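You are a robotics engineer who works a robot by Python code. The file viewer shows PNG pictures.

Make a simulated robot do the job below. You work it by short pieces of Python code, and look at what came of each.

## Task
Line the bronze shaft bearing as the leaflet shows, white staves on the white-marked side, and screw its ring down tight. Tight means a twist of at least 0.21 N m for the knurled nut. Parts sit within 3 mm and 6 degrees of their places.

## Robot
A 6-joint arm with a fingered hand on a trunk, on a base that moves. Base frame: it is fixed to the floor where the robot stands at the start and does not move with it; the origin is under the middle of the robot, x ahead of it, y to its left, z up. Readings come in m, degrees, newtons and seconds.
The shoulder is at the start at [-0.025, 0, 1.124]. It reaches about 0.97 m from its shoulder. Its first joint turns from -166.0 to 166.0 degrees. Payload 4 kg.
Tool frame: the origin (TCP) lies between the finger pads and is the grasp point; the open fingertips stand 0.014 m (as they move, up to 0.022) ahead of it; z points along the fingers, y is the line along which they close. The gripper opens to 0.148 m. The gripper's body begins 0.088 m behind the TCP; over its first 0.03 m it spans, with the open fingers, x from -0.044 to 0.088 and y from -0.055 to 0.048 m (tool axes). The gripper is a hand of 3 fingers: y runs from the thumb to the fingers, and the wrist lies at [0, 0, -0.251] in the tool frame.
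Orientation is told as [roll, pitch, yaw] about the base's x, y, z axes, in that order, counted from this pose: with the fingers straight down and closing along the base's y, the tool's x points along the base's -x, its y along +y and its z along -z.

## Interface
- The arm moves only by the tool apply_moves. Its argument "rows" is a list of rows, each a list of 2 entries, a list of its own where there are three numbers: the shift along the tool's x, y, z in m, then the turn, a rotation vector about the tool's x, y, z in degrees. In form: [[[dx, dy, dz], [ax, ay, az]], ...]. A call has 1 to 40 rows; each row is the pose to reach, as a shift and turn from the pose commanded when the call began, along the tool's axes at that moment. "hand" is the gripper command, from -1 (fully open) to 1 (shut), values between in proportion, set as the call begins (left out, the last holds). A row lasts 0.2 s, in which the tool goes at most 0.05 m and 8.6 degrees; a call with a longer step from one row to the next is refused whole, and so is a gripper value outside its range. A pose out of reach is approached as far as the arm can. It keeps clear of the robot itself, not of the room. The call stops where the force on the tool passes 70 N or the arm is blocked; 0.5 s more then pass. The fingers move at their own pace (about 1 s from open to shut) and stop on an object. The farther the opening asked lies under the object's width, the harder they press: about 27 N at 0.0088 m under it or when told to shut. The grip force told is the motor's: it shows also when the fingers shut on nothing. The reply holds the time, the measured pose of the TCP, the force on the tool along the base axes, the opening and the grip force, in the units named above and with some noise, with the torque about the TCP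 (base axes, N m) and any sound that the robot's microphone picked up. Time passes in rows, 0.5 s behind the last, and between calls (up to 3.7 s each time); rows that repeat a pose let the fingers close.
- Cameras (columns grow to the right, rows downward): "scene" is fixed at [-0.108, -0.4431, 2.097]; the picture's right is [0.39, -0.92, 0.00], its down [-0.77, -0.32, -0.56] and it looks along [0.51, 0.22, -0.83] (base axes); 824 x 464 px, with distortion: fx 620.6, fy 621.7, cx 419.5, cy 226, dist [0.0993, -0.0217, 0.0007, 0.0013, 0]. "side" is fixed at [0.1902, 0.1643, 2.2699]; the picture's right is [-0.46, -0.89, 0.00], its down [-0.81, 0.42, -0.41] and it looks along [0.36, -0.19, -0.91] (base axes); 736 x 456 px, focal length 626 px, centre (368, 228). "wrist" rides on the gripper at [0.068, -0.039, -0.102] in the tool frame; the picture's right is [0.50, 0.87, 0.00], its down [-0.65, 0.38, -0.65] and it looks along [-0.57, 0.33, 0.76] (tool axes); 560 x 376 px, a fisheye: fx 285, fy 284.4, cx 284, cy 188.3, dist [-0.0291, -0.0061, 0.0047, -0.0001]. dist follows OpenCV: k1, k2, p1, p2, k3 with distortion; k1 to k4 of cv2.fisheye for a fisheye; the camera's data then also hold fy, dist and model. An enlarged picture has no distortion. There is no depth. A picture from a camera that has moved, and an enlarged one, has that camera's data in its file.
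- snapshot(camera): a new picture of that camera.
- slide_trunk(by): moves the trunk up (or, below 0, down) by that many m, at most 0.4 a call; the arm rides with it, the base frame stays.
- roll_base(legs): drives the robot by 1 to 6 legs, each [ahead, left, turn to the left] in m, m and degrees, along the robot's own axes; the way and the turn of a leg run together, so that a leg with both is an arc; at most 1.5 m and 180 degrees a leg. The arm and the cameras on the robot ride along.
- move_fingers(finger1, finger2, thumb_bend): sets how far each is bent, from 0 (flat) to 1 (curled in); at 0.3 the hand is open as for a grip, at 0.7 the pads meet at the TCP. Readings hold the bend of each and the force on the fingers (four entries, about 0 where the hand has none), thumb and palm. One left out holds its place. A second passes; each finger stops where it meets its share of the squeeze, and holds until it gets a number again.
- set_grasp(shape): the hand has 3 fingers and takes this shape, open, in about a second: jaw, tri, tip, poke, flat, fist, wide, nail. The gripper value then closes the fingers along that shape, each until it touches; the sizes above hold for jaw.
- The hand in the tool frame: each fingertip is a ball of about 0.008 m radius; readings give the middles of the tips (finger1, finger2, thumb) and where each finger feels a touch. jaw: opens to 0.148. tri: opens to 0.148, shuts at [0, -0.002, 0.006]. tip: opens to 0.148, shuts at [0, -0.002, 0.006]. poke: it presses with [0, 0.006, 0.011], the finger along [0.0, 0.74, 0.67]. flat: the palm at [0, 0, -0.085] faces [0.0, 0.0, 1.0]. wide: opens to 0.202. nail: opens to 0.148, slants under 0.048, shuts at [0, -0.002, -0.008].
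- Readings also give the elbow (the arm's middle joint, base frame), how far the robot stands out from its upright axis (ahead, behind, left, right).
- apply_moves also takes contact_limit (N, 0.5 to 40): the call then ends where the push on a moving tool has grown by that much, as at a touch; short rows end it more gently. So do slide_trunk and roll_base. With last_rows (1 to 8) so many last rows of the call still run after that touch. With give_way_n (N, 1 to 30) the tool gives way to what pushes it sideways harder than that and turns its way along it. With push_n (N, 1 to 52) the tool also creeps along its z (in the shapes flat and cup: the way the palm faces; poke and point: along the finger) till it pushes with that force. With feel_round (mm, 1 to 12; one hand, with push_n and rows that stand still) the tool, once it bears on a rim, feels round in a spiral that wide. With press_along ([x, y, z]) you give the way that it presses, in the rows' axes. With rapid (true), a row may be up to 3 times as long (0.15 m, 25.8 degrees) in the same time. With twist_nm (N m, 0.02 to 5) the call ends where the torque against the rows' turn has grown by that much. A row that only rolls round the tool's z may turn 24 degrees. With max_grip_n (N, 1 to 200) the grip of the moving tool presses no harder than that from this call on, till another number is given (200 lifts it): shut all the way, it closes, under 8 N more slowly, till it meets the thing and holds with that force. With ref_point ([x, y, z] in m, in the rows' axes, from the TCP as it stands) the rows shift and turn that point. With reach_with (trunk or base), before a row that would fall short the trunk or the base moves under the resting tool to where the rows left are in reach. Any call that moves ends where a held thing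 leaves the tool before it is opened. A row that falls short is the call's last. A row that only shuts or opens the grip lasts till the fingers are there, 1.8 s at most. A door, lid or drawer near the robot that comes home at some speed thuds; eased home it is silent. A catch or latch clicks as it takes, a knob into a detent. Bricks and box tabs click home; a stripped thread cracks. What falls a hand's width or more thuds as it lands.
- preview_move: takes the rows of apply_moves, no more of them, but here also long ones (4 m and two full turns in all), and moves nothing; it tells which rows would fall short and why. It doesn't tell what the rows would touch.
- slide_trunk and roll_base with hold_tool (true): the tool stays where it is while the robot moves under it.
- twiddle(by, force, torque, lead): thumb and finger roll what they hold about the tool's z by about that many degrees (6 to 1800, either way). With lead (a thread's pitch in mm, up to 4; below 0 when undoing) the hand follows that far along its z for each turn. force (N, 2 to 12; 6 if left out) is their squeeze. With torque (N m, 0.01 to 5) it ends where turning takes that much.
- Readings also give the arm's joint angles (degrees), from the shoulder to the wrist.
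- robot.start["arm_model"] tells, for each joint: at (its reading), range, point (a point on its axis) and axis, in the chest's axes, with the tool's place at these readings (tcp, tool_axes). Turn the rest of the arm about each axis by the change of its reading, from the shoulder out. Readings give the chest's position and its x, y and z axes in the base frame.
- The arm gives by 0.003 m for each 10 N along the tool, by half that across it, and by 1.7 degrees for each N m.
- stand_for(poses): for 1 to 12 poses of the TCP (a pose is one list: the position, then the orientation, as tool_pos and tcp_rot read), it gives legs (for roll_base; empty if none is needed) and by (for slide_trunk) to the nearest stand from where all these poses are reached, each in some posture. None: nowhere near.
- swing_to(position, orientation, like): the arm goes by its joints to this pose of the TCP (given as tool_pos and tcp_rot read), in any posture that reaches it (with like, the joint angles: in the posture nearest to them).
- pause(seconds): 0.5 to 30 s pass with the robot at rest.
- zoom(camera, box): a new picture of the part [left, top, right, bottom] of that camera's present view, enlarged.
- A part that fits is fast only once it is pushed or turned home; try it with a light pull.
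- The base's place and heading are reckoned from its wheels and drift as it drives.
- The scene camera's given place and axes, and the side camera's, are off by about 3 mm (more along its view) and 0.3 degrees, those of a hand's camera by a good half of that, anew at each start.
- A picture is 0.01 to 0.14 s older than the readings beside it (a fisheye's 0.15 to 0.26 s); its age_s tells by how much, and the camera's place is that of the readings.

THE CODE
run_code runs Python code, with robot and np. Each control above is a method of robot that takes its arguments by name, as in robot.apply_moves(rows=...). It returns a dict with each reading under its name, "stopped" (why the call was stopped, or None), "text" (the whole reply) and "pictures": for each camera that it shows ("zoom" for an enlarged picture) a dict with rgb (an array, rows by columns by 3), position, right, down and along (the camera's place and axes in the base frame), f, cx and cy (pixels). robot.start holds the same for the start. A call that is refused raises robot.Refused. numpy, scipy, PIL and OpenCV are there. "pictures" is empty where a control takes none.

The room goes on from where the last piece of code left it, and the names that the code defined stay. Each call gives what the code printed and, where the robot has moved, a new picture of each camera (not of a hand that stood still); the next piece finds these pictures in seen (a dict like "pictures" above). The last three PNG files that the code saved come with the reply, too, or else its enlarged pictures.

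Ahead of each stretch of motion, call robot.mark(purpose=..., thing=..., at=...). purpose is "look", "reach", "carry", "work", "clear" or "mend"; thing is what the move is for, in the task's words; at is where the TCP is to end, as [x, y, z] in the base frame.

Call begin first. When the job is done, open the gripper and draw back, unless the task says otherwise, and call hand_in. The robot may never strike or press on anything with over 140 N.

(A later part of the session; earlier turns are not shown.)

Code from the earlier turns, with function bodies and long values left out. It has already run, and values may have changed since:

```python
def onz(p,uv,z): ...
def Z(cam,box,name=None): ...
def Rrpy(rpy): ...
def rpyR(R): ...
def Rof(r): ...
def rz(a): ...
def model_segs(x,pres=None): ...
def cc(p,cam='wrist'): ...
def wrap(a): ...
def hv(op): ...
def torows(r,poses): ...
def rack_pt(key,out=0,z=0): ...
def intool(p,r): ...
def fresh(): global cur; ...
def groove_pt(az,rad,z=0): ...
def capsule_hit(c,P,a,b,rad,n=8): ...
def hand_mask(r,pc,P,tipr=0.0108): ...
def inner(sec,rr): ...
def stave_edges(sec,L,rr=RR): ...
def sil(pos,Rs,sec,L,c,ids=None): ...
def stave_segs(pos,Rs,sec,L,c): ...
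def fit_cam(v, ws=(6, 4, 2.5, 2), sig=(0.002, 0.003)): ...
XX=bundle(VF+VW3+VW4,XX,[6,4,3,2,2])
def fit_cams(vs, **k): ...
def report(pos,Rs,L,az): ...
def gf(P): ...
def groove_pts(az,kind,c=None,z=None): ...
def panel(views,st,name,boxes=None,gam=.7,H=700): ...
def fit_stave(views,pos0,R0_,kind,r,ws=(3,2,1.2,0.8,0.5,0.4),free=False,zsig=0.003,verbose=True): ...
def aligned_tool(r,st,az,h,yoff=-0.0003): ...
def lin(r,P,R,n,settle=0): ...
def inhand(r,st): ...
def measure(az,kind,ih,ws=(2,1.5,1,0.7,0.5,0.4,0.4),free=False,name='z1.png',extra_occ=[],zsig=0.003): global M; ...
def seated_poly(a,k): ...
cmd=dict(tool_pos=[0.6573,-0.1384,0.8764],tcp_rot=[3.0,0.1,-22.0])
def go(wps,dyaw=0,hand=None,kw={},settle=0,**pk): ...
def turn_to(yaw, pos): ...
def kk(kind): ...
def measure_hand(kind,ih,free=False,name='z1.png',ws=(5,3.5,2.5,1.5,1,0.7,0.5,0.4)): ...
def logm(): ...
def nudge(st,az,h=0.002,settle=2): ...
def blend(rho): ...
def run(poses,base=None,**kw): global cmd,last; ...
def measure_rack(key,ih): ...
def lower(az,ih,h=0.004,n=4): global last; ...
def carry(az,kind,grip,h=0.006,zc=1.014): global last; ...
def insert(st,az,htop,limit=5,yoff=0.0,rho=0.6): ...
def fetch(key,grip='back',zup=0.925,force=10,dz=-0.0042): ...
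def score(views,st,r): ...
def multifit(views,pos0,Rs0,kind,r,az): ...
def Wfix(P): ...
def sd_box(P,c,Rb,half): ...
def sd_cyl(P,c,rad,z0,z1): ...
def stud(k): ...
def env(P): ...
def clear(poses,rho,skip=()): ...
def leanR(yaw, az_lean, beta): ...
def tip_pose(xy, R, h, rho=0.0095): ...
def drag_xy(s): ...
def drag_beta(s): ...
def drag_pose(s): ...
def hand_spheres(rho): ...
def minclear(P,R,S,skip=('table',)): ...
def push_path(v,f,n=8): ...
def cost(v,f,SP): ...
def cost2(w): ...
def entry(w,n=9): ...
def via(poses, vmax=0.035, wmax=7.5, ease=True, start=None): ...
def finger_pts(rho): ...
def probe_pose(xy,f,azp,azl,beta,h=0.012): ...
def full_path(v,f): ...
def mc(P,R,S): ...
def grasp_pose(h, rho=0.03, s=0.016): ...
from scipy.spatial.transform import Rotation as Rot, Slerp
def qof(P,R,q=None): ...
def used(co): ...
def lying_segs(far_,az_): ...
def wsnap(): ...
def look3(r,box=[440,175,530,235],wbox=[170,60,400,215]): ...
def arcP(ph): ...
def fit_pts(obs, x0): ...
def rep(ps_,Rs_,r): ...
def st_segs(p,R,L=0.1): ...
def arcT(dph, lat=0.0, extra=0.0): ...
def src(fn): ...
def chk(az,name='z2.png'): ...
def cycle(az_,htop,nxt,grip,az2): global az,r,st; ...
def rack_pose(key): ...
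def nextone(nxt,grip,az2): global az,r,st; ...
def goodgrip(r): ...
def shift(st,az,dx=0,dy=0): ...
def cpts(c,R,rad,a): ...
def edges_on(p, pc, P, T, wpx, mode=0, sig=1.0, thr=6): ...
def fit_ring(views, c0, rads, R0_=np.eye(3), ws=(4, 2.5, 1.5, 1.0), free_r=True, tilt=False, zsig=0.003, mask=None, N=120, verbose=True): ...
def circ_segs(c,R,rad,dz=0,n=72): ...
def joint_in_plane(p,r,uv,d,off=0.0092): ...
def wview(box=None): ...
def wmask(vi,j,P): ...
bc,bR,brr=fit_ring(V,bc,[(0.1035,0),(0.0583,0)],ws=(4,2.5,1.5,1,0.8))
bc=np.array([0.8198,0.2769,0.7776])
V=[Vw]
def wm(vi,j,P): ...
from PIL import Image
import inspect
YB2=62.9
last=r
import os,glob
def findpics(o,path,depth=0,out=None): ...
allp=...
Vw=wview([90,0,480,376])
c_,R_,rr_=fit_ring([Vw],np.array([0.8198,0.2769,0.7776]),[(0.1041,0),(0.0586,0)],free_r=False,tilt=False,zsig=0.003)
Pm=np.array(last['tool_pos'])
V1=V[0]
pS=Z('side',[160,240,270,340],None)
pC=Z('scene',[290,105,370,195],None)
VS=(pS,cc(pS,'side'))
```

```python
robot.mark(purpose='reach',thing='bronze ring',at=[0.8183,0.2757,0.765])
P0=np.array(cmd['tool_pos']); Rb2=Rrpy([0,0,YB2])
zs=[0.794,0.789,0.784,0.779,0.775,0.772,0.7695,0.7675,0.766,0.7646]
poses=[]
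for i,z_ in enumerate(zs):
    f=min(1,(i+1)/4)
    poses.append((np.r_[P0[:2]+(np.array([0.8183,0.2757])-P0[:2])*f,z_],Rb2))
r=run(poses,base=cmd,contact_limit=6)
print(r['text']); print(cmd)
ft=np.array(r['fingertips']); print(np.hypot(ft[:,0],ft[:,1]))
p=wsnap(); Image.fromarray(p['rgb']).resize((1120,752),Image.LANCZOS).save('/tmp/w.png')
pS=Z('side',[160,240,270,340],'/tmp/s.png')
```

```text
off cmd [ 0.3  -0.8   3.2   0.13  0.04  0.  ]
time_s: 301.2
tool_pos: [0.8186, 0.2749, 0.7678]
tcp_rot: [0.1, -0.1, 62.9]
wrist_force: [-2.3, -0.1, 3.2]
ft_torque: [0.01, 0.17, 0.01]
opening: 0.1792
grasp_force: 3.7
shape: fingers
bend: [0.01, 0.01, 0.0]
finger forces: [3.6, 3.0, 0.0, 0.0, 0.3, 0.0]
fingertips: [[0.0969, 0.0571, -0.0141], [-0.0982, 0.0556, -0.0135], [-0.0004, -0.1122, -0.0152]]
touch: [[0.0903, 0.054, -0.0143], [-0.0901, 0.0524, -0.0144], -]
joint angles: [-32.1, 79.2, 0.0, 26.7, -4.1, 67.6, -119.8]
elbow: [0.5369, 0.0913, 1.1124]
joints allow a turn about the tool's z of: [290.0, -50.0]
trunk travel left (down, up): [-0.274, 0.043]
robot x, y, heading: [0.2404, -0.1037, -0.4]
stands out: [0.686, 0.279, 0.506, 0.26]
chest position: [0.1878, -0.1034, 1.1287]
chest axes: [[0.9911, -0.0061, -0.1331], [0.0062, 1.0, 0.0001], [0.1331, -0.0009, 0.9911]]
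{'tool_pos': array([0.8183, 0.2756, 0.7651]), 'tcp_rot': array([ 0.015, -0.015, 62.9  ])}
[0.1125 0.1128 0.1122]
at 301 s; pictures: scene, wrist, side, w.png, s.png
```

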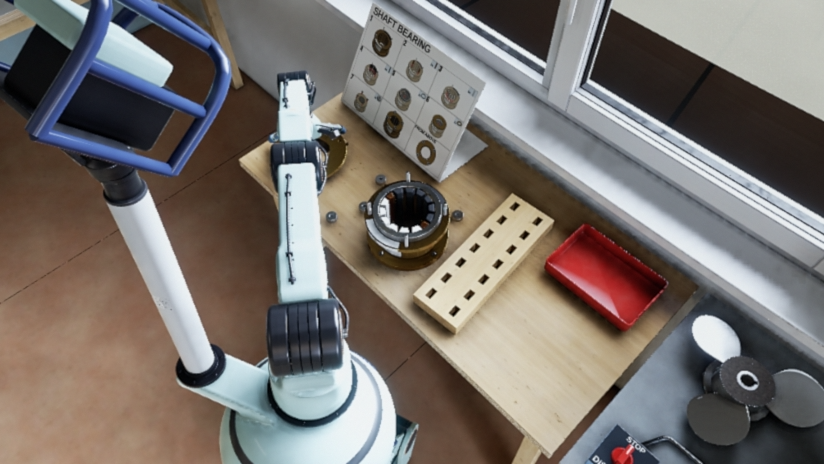

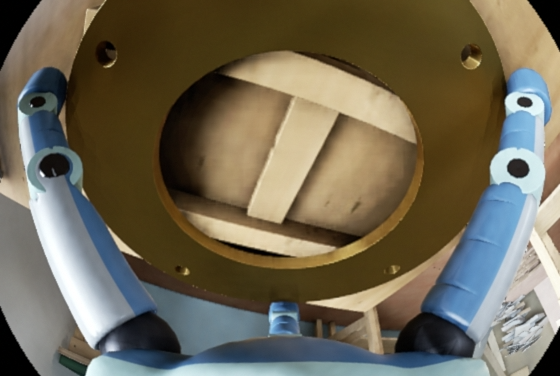

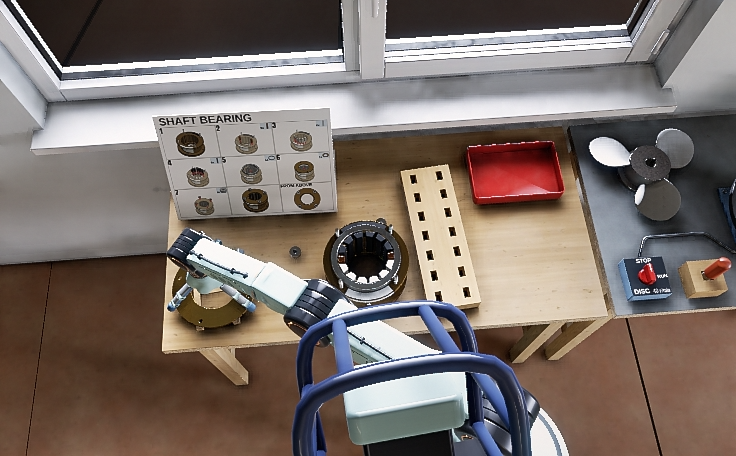

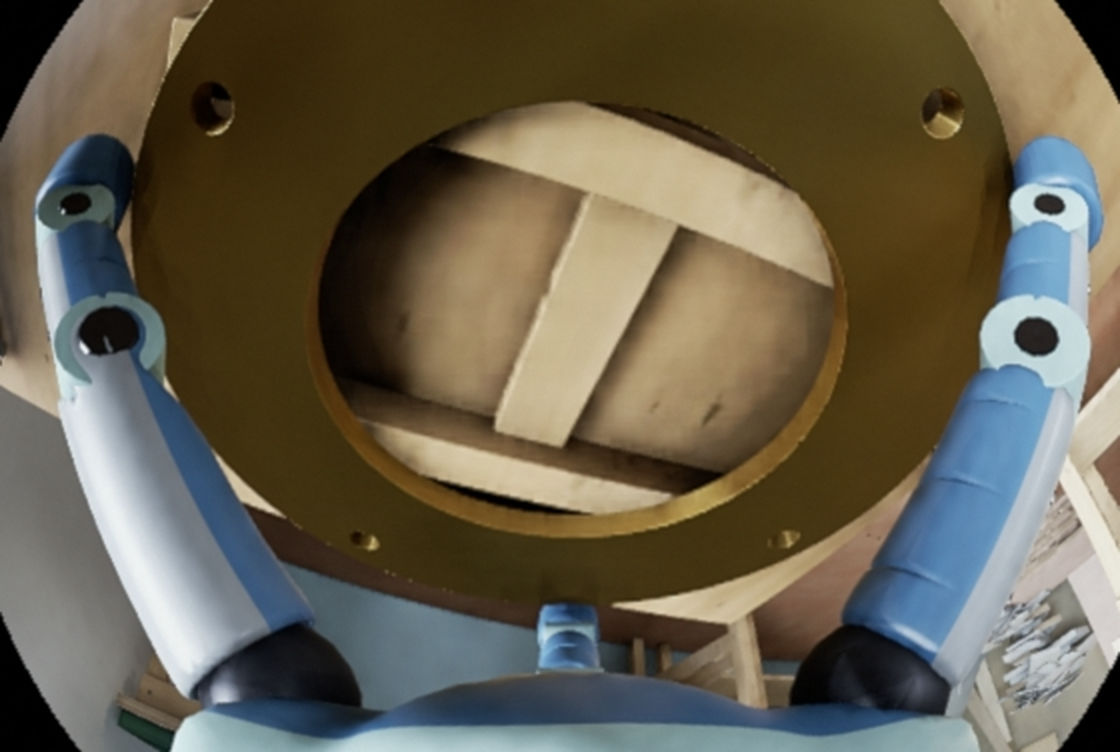

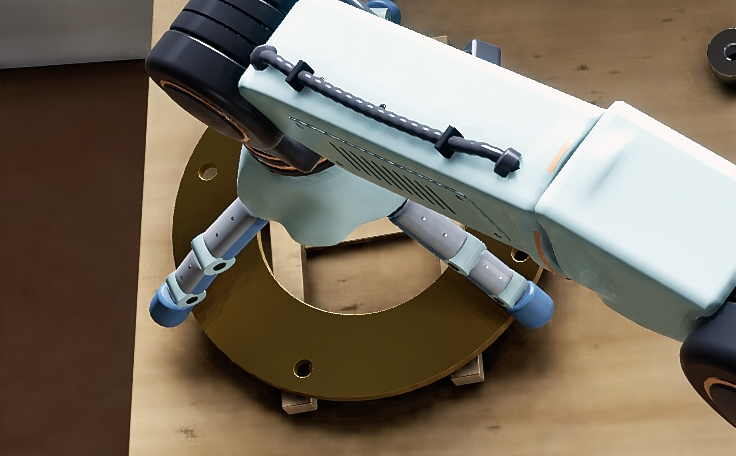

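```python
def fr(r):
    ft=np.array(r['fingertips'])
    print('t',r['time_s'],'pos',r['tool_pos'],r['tcp_rot'],'F',r['wrist_force'],'mean',r.get('mean force'),'T',r['ft_torque'],'op',r['opening'],'grip',r['grasp_force'],'ff',r['finger forces'])
    print('  rho',np.hypot(ft[:,0],ft[:,1]).round(4),'z',ft[:,2],'touch',[(round(float(np.hypot(t[0],t[1])),4),t[2]) if isinstance(t,(list,tuple,np.ndarray)) else t for t in r.get('touch',[])], 'stopped',r['stopped'])
r=robot.set_grasp(shape='wide'); last=r
fr(r)
p=wsnap(); Image.fromarray(p['rgb']).resize((1120,752),Image.LANCZOS).save('/tmp/w.png')
```

```text
t 302.1 pos [0.8195, 0.2744, 0.7671] [0.2, 0.0, 62.6] F [-0.6, 0.5, 2.7] mean None T [0.06, 0.16, -0.03] op 0.2019 grip 0.1 ff [3.3, 2.7, 0.1, 0.1, 1.8, 0.0]
  rho [0.1128 0.1129 0.1102] z [-0.0146 -0.0151 -0.0141] touch [(0.1049, -0.0152), (0.1052, -0.0142), (0.1017, -0.0158)] stopped None
at 302 s; pictures: scene, wrist, side, w.png
```

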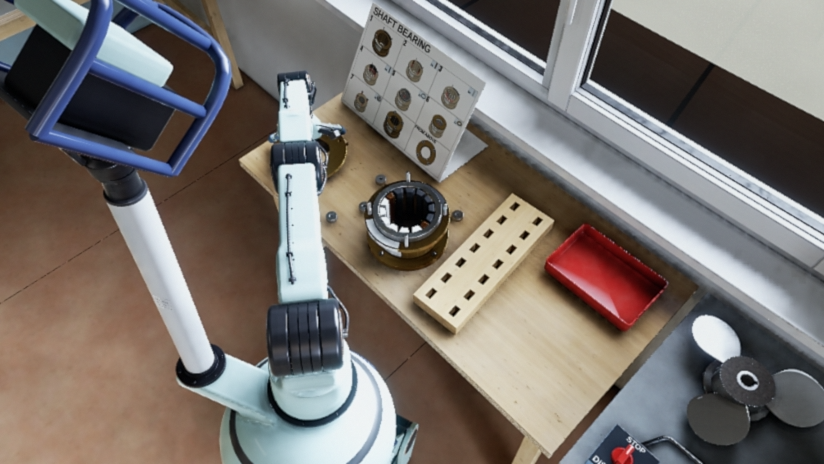

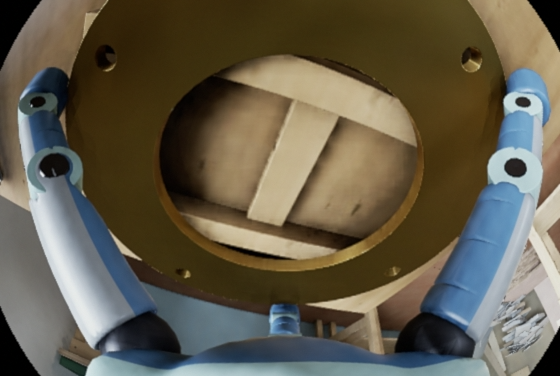

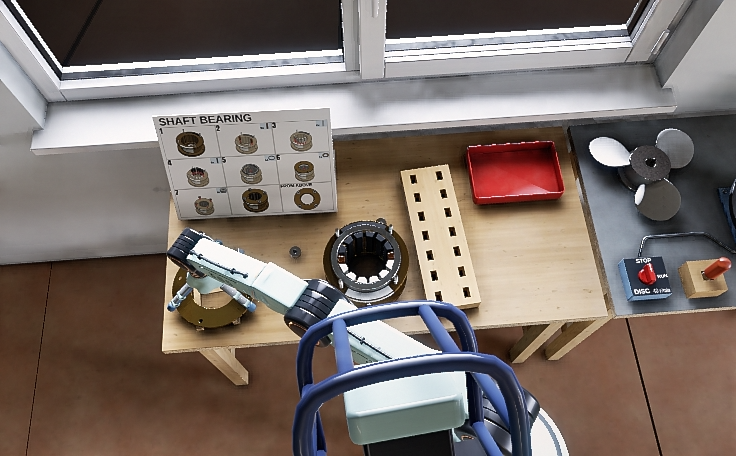

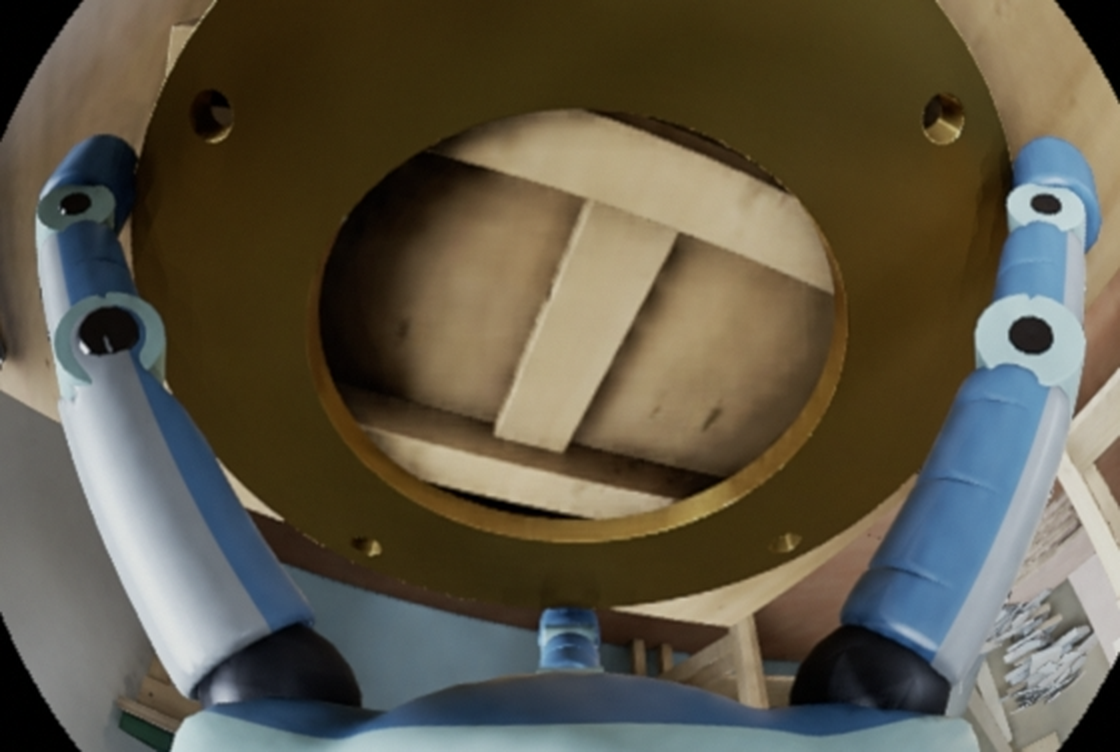

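```python
Pn=np.array(cmd['tool_pos']); Rn=Rof(cmd)
r=run([(Pn,Rn)]*2,base=cmd,hand=1.0)
fr(r)
p=wsnap(); Image.fromarray(p['rgb']).resize((1120,752),Image.LANCZOS).save('/tmp/w.png')
```

```text
off cmd [ 0.45 -1.98  2.22 -0.02  0.22 -0.3 ]
t 302.7 pos [0.8188, 0.2736, 0.7673] [0.2, 0.1, 62.6] F [-1.6, -0.1, 4.9] mean [-1.14, 0.81, 4.37] T [-0.01, 0.15, -0.02] op 0.2019 grip 4.9 ff [6.8, 4.7, 0.1, 0.0, 4.2, 0.1]
  rho [0.1122 0.1132 0.1093] z [-0.0124 -0.0146 -0.0133] touch [(0.1041, -0.0143), (0.1056, -0.0135), (0.1009, -0.0154)] stopped None
at 303 s; pictures: scene, wrist, side, w.png
```

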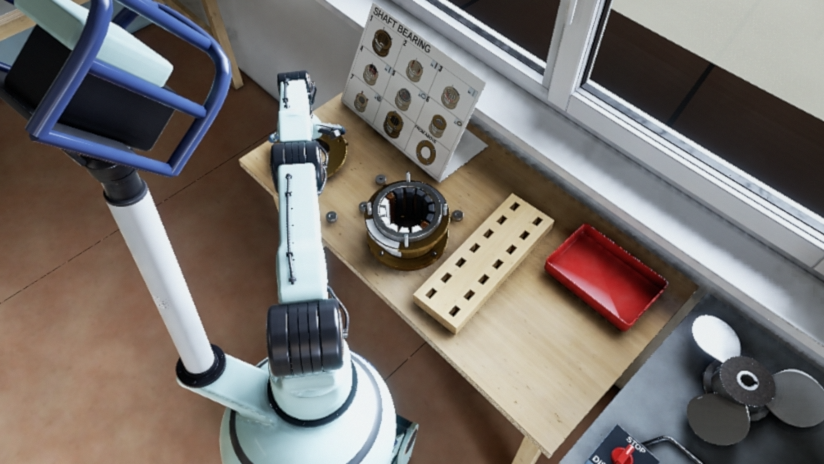

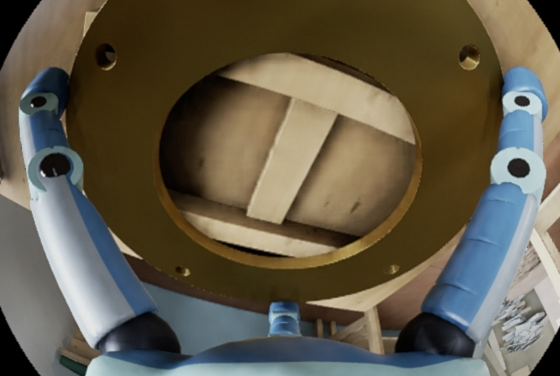

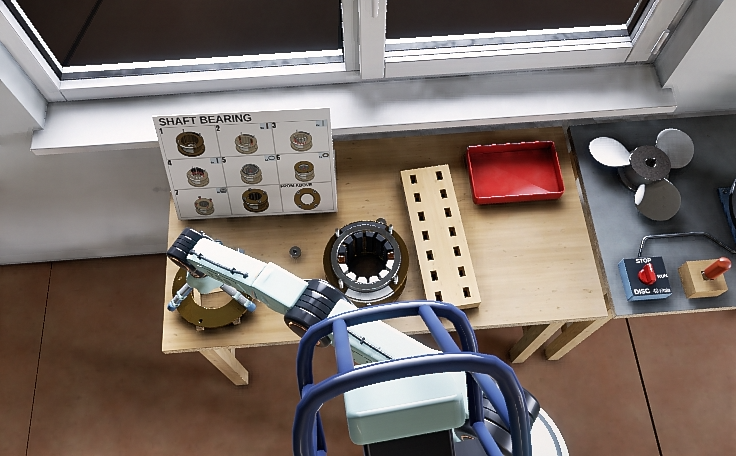

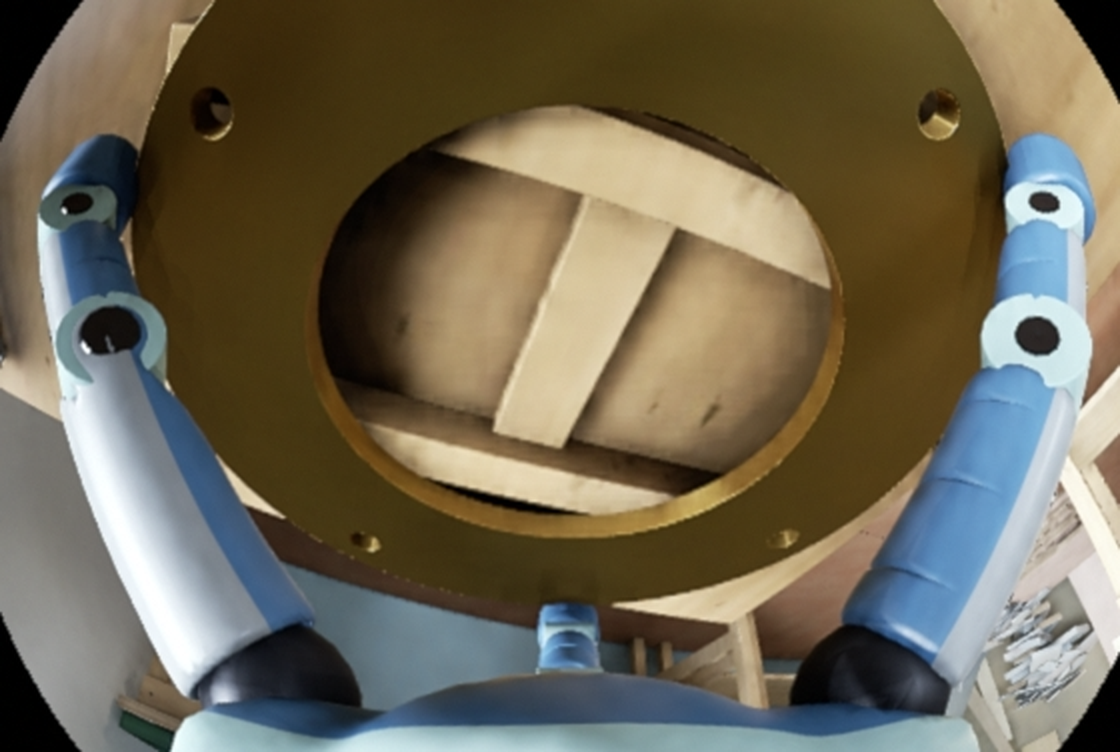

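```python
r=robot.pause(seconds=1.0); last=r
fr(r)
```

```text
t 303.7 pos [0.819, 0.2741, 0.7674] [0.2, 0.0, 62.6] F [-0.2, 1.8, 4.6] mean [-1.21, -0.13, 4.82] T [0.12, 0.1, -0.07] op 0.2019 grip 4.4 ff [5.9, 6.7, 0.0, 0.0, 5.0, 0.1]
  rho [0.112  0.1127 0.1093] z [-0.014  -0.0135 -0.0133] touch [(0.1048, -0.014), (0.1042, -0.0134), (0.1019, -0.0148)] stopped None
at 304 s; pictures: scene, wrist, side
```

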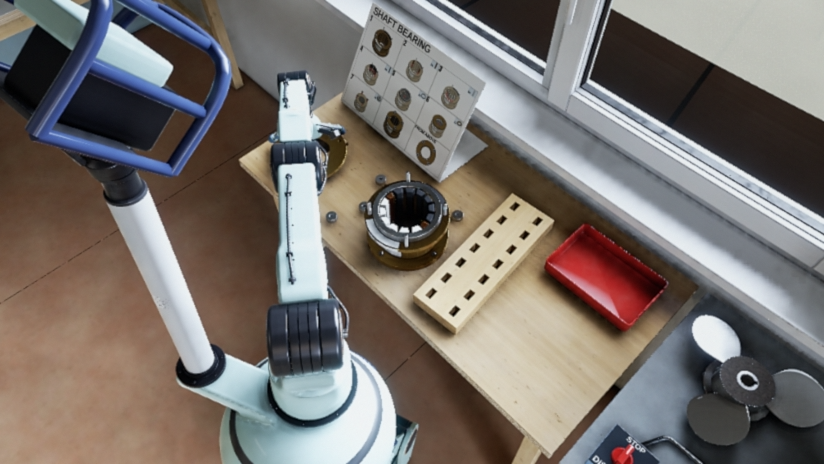

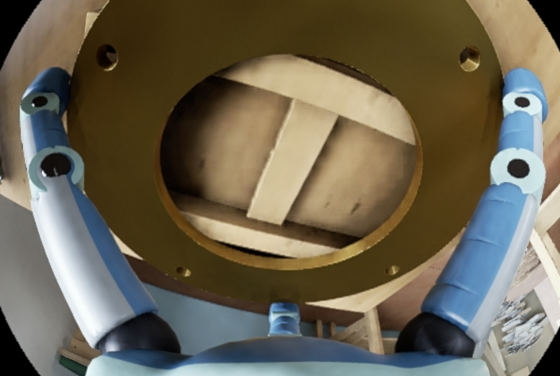

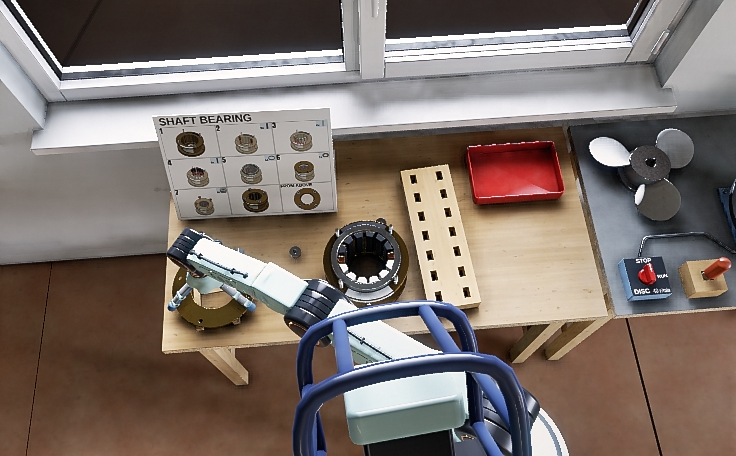

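```python
robot.mark(purpose='carry',thing='bronze ring',at=[0.681,-0.0814,0.871])
Pn=np.array(cmd['tool_pos']); Rn=Rof(cmd); print(cmd)
poses=[(Pn+[0,0,d],Rn) for d in (0.001,0.002,0.003,0.004,0.005,0.005,0.005)]
r=run(poses,base=cmd)
fr(r)
p=wsnap(); Image.fromarray(p['rgb']).resize((1120,752),Image.LANCZOS).save('/tmp/w.png')
```

```text
{'tool_pos': array([0.8184, 0.2753, 0.7654]), 'tcp_rot': array([ 0.0428,  0.0022, 62.855 ])}
off cmd [ 0.19 -1.18 -0.31 -0.01  0.18 -0.26]
t 305.2 pos [0.8186, 0.2741, 0.7701] [0.2, 0.1, 62.6] F [-0.2, -2.2, 0.9] mean [-0.52, -1.38, 1.66] T [0.06, 0.13, -0.04] op 0.2019 grip 5.1 ff [4.2, 3.8, 0.1, 0.0, 4.1, 0.1]
  rho [0.1121 0.1116 0.1077] z [-0.013  -0.0132 -0.0128] touch [(0.1046, -0.0108), (0.1046, -0.0104), (0.1022, -0.0126)] stopped None
at 305 s; pictures: scene, wrist, side, w.png
```

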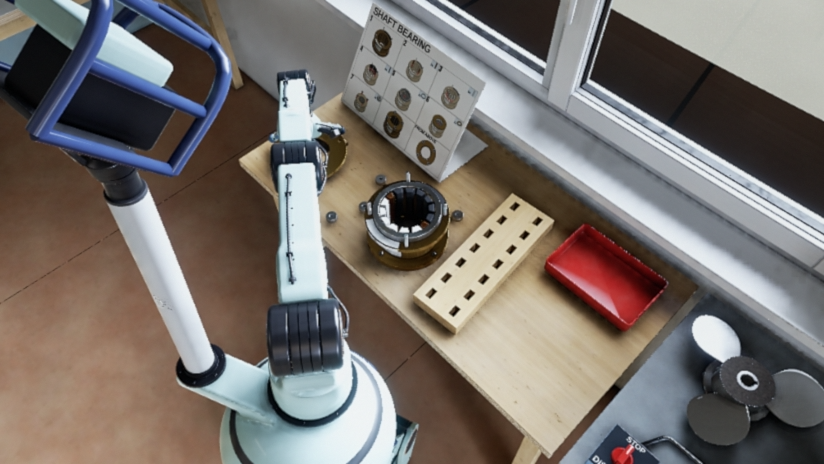

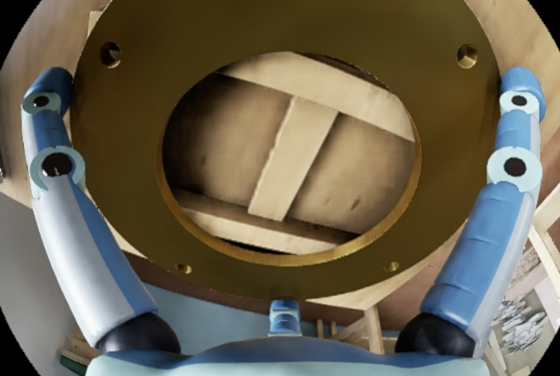

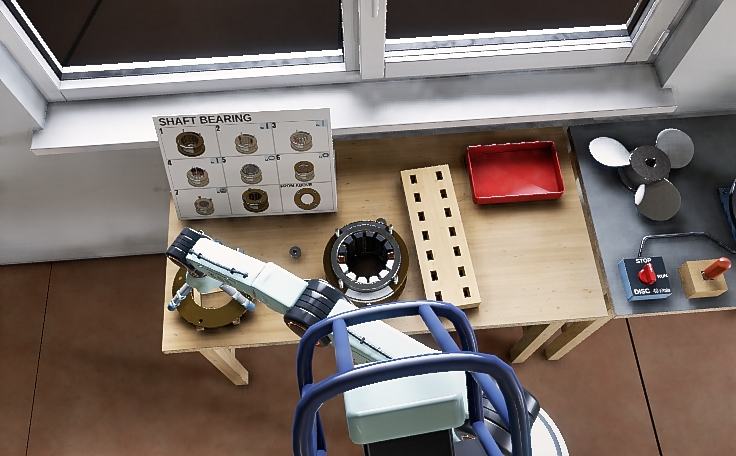

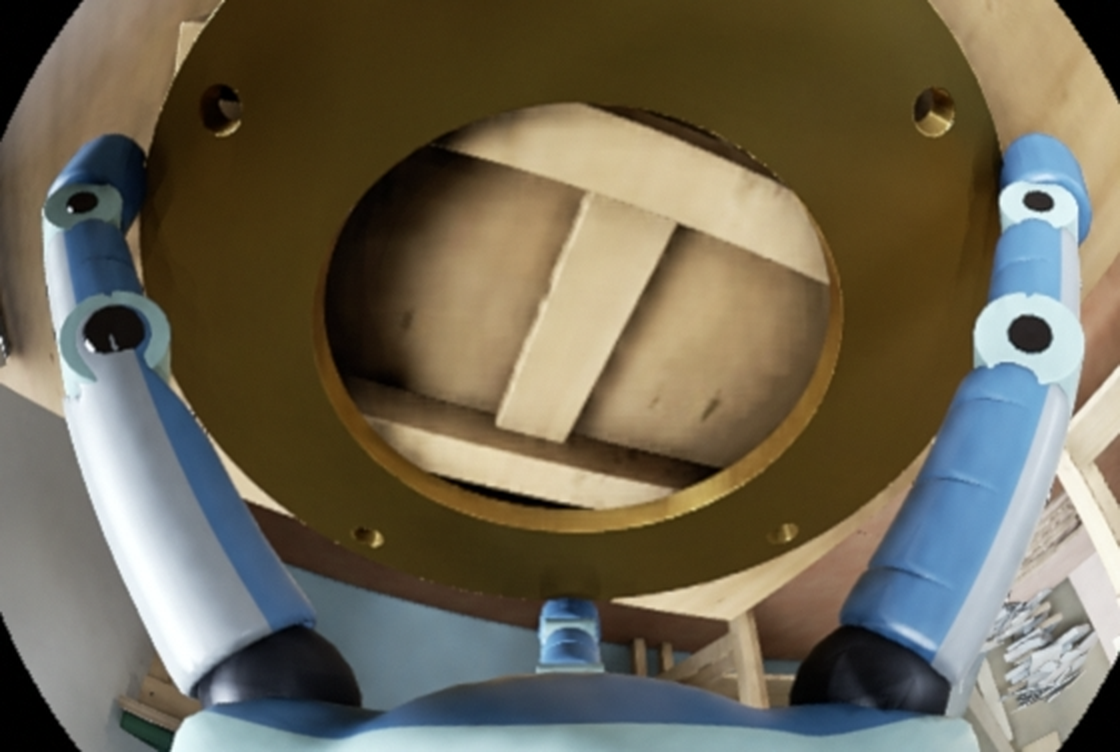

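```python
Vn=wview([150,40,430,320])
Image.fromarray(Vn[0]['rgb']).resize((1120,1120),Image.LANCZOS).save('/tmp/w.png')
Vn2=wview([200,170,330,300])
im=(255*(Vn2[0]['rgb']/255.)**0.6).astype(np.uint8)
Image.fromarray(im).resize((1120,1120),Image.LANCZOS).save('/tmp/w2.png')
pS2=Z('side',[190,305,250,342],None)
Image.fromarray((255*(pS2['rgb']/255.)**0.7).astype(np.uint8)).resize((1472,912),Image.LANCZOS).save('/tmp/s.png')
Vfull=wview([60,0,510,376])
c_,R_,rr_=fit_ring([Vfull],np.array([0.8185,0.276,0.7814]),[(0.1040,0),(0.0584,0)],free_r=False,tilt=False,zsig=0.003)
print(Vfull[0]['position']-Rof(last)@np.array([0.068,-0.039,-0.102]))
```

```text
ring [0.8179 0.2749 0.781 ] tilt [-0. -0.] radii [0.104  0.0584] [(84, 0.15), (104, 0.14)]
[0.8192 0.2745 0.7698]
at 305 s; pictures: w.png, w2.png, s.png
```

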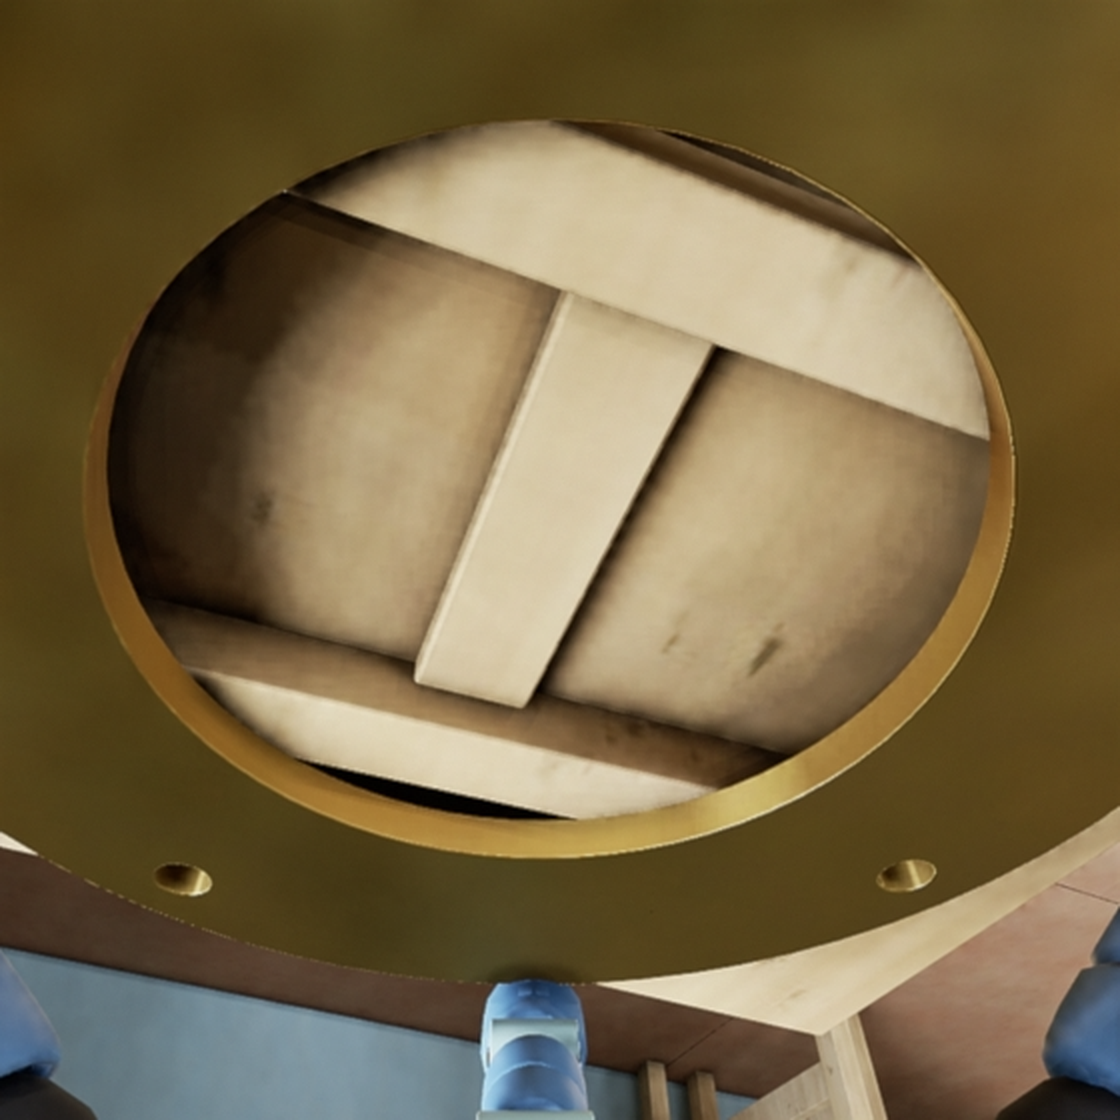

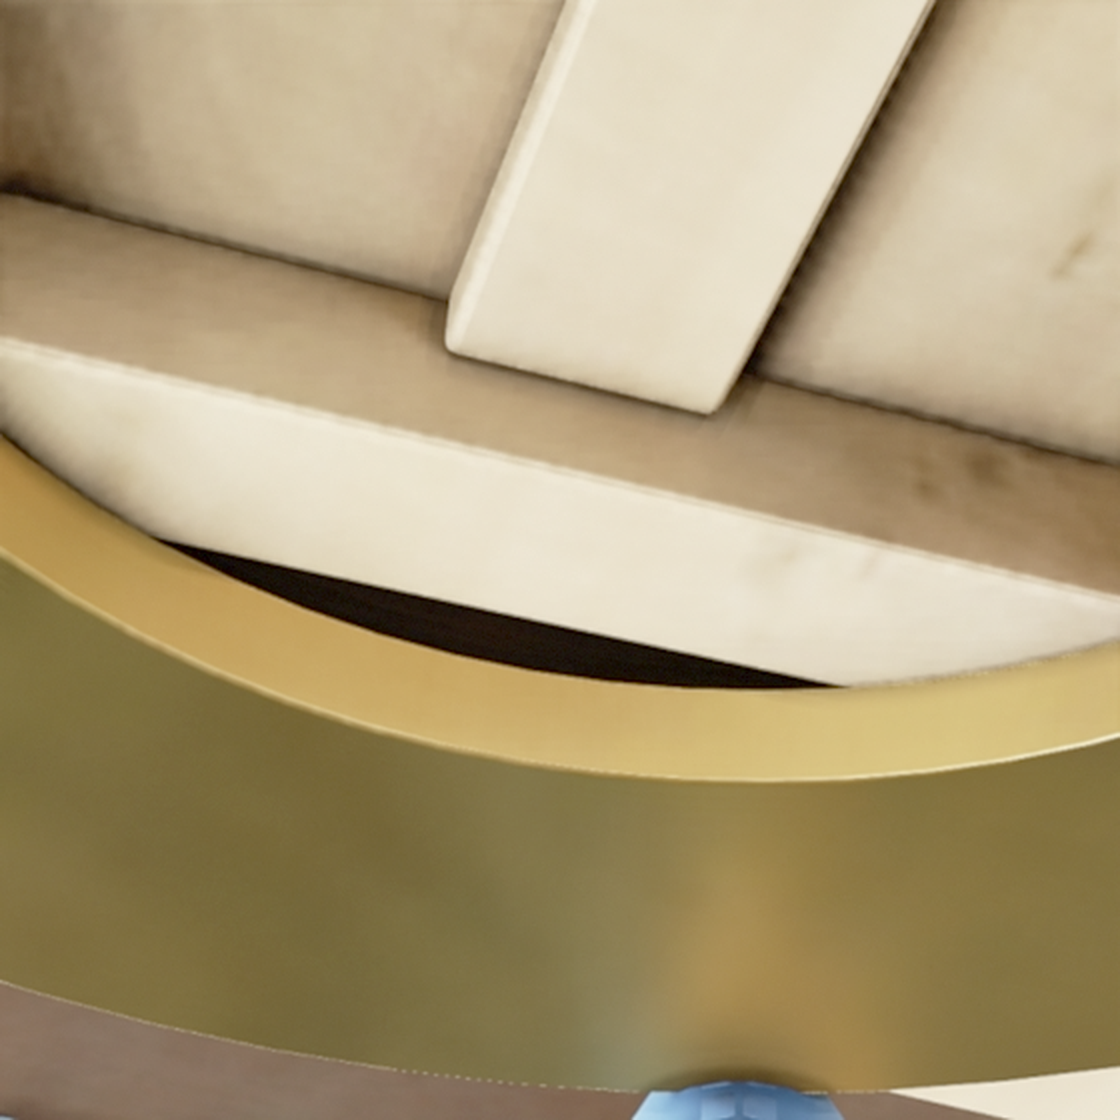

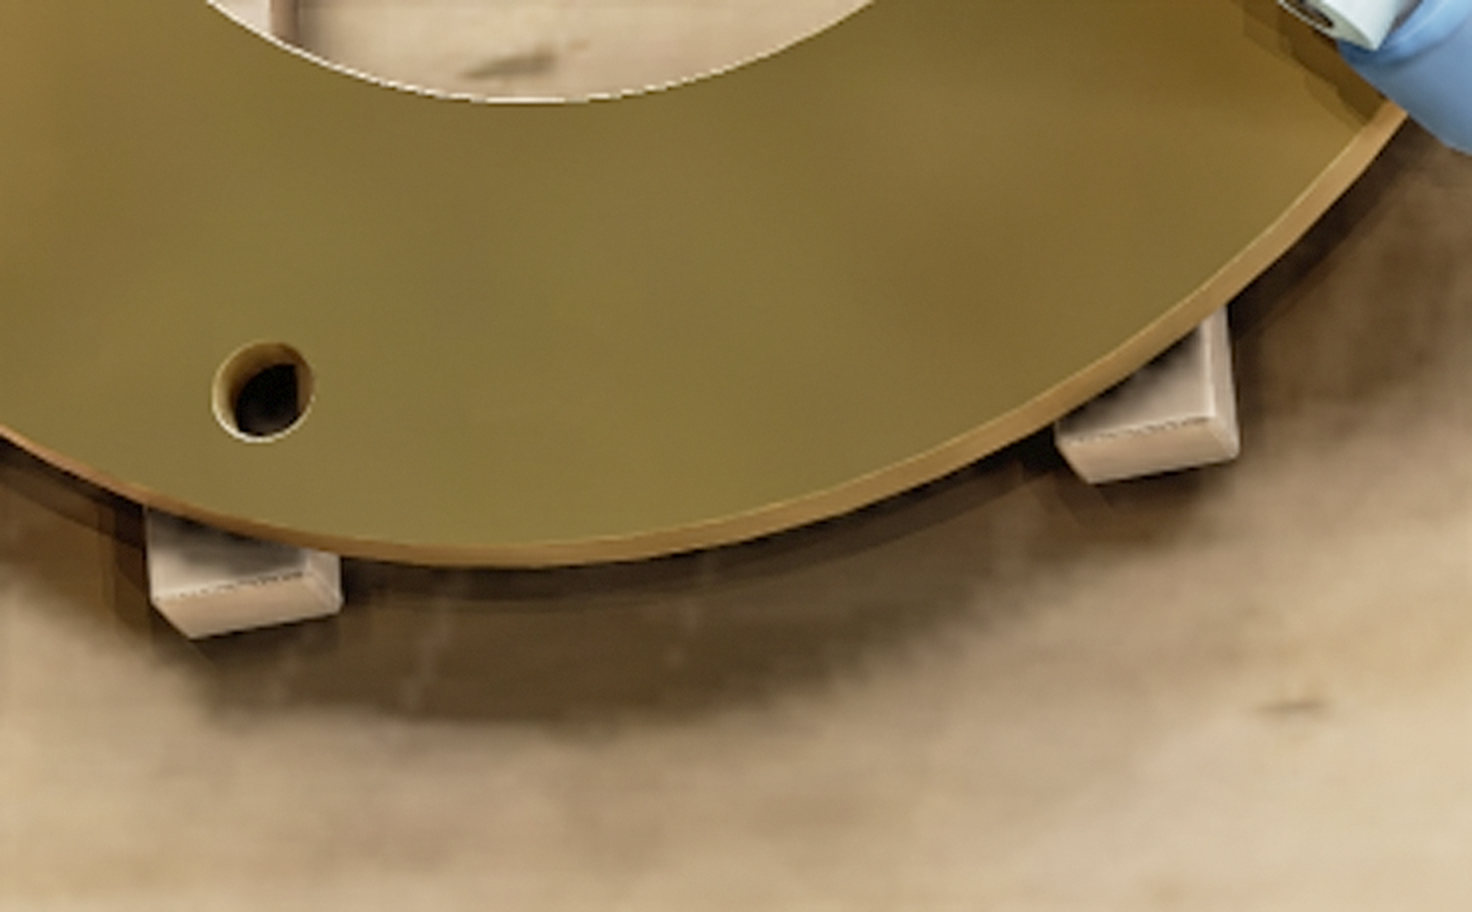

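```python
cN=Vn2[1]; bc=c_.copy()
from scipy.optimize import brentq
def zcyl(cam,uv,c,R):
    return brentq(lambda z:np.hypot(*(onz(cam,uv,z)[:2]-c[:2]))-R,0.74,0.80)
print('top',zcyl(cN,(380,389.5),bc,0.0584),'bottom',[zcyl(cN,uv,bc,0.0584) for uv in ((350,343.5),(150,303),(500,333))])
zb=np.mean([zcyl(cN,uv,bc,0.0584) for uv in ((350,343.5),(150,303),(500,333))])
A=onz(cN,(150,205),zb); B=onz(cN,(450,272.5),zb)
d=(B-A)/np.linalg.norm(B-A); nn=np.array([-d[1],d[0],0]); print('bar dir',np.degrees(np.arctan2(d[1],d[0])),'lateral',(A-bc)@nn)
for uv in ((150,134),(450,206),(50,107),(550,231)):
    print('table',brentq(lambda z:(onz(cN,uv,z)-A)@nn,0.72,0.80))
for uv in ((224,174),(356,207)):
    z_=brentq(lambda z:(onz(cN,uv,z)-A)@nn,0.72,0.80); print('crossbar top',z_,(onz(cN,uv,z_)-bc)@d)
c1=Vn[1]
for uv in ((145,96),(490,219),(280,61),(460,133)):
    print('near bar',(onz(c1,uv,zb)-bc)@nn)
print('far outer',(onz(cN,(250,307),zb)-bc)@nn)
# holes
for uv in ((183/2,879/2),(907/2,875/2)):
    h=onz(c1,uv,bc[2])-bc; print('hole',np.hypot(h[0],h[1]),np.degrees(np.arctan2(h[1],h[0]))%90)
```

```text
top 0.7807946639450973 bottom [0.7731032022295519, 0.773159579414117, 0.77311997338498]
bar dir 163.40232373149044 lateral -0.03648808692079311
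table 0.760545636869161
table 0.760609845618263
table 0.7599702597420767
table 0.760837049345717
crossbar top 0.7647269861164436 -0.009976812961298936
crossbar top 0.7651125459825869 0.009091861551367104
near bar 0.03817626873390839
near bar 0.03712799248846694
near bar 0.053455293916935584
near bar 0.0529541693089071
far outer -0.05283185209815261
hole 0.0912256149178121 47.911724301961385
hole 0.09123295082883259 48.033899154899416
at 305 s; pictures: none, as the robot has not moved
```

```python
AZB=163.3; ZT,ZBo,ZTab=0.781,0.773,0.7607
def hookR(az,al):
    u=np.array([np.cos(np.radians(az)),np.sin(np.radians(az)),0]); a=np.radians(al)
    y=np.cos(a)*u+np.sin(a)*np.array([0,0,1.]); z=np.sin(a)*u-np.cos(a)*np.array([0,0,1.])
    return np.c_[np.cross(y,z),y,z],u
def hookgeo(dt,df,rb=0.0076):
    rt=0.0584-np.sqrt(rb*rb-dt*dt); rf=0.104+np.sqrt(rb*rb-df*df); dz=dt+0.008+df
    f=lambda rho:np.hypot(rt+np.sqrt((1.5*rho)**2-dz**2),0.866*rho)-rf
    rho=brentq(f,0.02,0.06); return rt,rho,np.degrees(np.arcsin(dz/1.5/rho))
rt,rhoH,alH=hookgeo(0.0046,0.0036); print(rt,rhoH,alH,2*rhoH-0.016)
RH,uH=hookR(AZB,alH); print(rpyR(RH))
bcx=np.array([0.8182,0.2755,0])
Tth=bcx+uH*rt+[0,0,ZBo-0.0046]
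PH=Tth+rhoH*RH[:,1]-0.006*RH[:,2]; print(PH)
print(qof(PH,RH))
RH2,uH2=hookR(AZB-25.8,alH); PH2=np.r_[XX[0:2],0]+rz(-25.8)@(PH-bcx)+[0,0,0.878-ZBo+0.04] if np.shape(rz(0))==(3,3) else None
print(PH2,qof(PH2,RH2))
s=robot.snapshot(camera='wrist'); print([k for k in s.keys()])
pv=robot.preview_move(rows=torows(cmd,[(cmd['tool_pos']+[0,0,0.04],Rof(cmd)),(PH+[0,0,0.04],RH),(PH,RH),(PH+[0,0,0.15],RH),(PH2,RH2)])); print(pv['text'])
```

```text
0.05235020661509833 0.0372846075790804 16.837827506353445 0.0585692151581608
[16.8378  0.     73.3   ]
[0.7355 0.3003 0.7849]
(array([ -33.109 ,   74.3031,    0.    ,   36.2195,    8.9014,   74.2468, -133.6465]), np.float64(1.615222785577642e-10))
[ 0.6174 -0.0231  0.9299] (array([  -4.413 ,   22.6684,    0.    ,  114.0635,   15.5363,   48.4118, -145.0726]), np.float64(7.875323734617651e-14))
['stopped', 'text', 'taken', 'pictures']
every row is in reach
fingertips at the last pose, as now bent (base frame): [[0.516, -0.062, 0.957], [0.646, 0.081, 0.958], [0.697, -0.096, 0.911]]
at 305 s; pictures: scene, wrist, side
```

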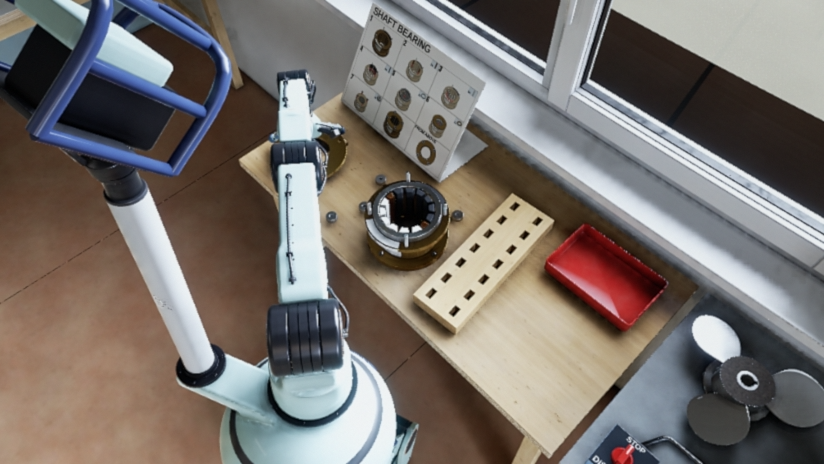

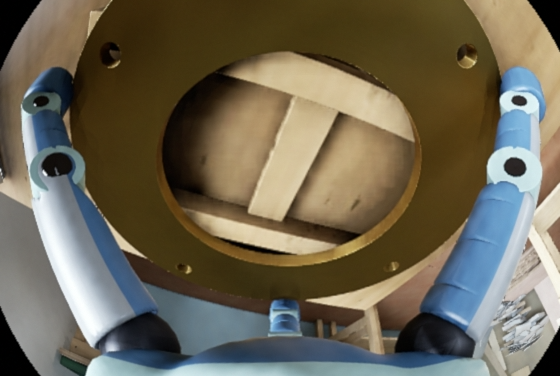

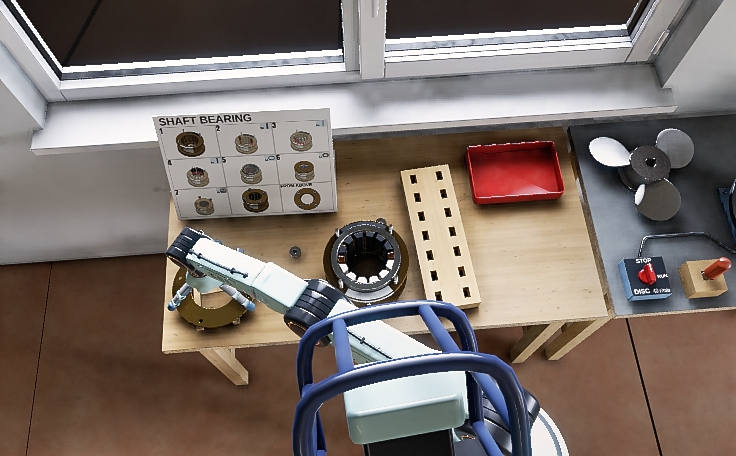

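```python
robot.mark(purpose='mend',thing='bronze ring',at=[float(v) for v in PH.round(4)])
Pn=np.array(cmd['tool_pos']); Rn=Rof(cmd)
Hov=PH+[0,0,0.034]-uH*0.001
sl=Slerp([0,1],Rot.from_matrix([Rn,RH]))
key=[(Pn+[0,0,0.012],Rn),(Pn+[-0.002,0.0006,0.028],Rn),(Pn+(Hov-Pn)*[0.15,0.15,0]+[0,0,0.043],sl(0.12).as_matrix()),(Pn+(Hov-Pn)*[0.5,0.5,0]+[0,0,0.051],sl(0.5).as_matrix()),(Hov,RH)]
poses=via(key,vmax=0.03,wmax=6.5)
poses=[(Pn+[0,0,0.0005],Rn)]+poses
# lowest point of the wide-open tips on the way
tp=np.array([[0.095,0.055,-0.012],[-0.095,0.055,-0.012],[0,-0.109,-0.012]])
for P_,R_ in poses:
    w_=tp@R_.T+P_; print(np.round(np.hypot(*(w_[:,:2]-bcx[:2]).T),3),np.round(w_[:,2]-0.008-ZT,4))
r=run(poses,base=cmd,hand=-1.0); fr(r)
r=robot.set_grasp(shape='jaw'); last=r; fr(r)
```

```text
[0.11  0.109 0.109] [-0.006  -0.0061 -0.0063]
[0.11  0.109 0.109] [0.0055 0.0054 0.0052]
[0.113 0.111 0.104] [0.0266 0.0263 0.0245]
[0.127 0.122 0.083] [0.0455 0.0444 0.0304]
[0.143 0.138 0.058] [0.054  0.0528 0.0244]
[0.154 0.151 0.04 ] [0.0558 0.055  0.017 ]
[0.161 0.159 0.029] [0.0568 0.0565 0.0126]
[0.165 0.165 0.023] [0.0574 0.0574 0.0099]
off cmd [-0.2  -1.01  0.36 -0.03 -0.45  0.2 ]
t 307.3 pos [0.7363, 0.299, 0.8193] [16.4, -0.1, 73.5] F [0.5, -0.8, -0.8] mean None T [0.01, 0.01, 0.0] op 0.2018 grip 0.0 ff [0.1, 0.0, 0.0, 0.1, 0.1, 0.0]
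  rho [0.1111 0.1108 0.1092] z [-0.0135 -0.0122 -0.0127] touch [] stopped None
t 308.2 pos [0.7362, 0.2991, 0.8192] [16.3, -0.2, 73.3] F [-0.5, -0.9, -0.2] mean None T [-0.01, -0.01, 0.02] op 0.148 grip 0.1 ff [0.1, 0.0, 0.0, 0.1, 0.0, 0.1]
  rho [0.0835 0.0823 0.0823] z [0.0055 0.0057 0.006 ] touch [] stopped None
at 308 s; pictures: scene, wrist, side
```

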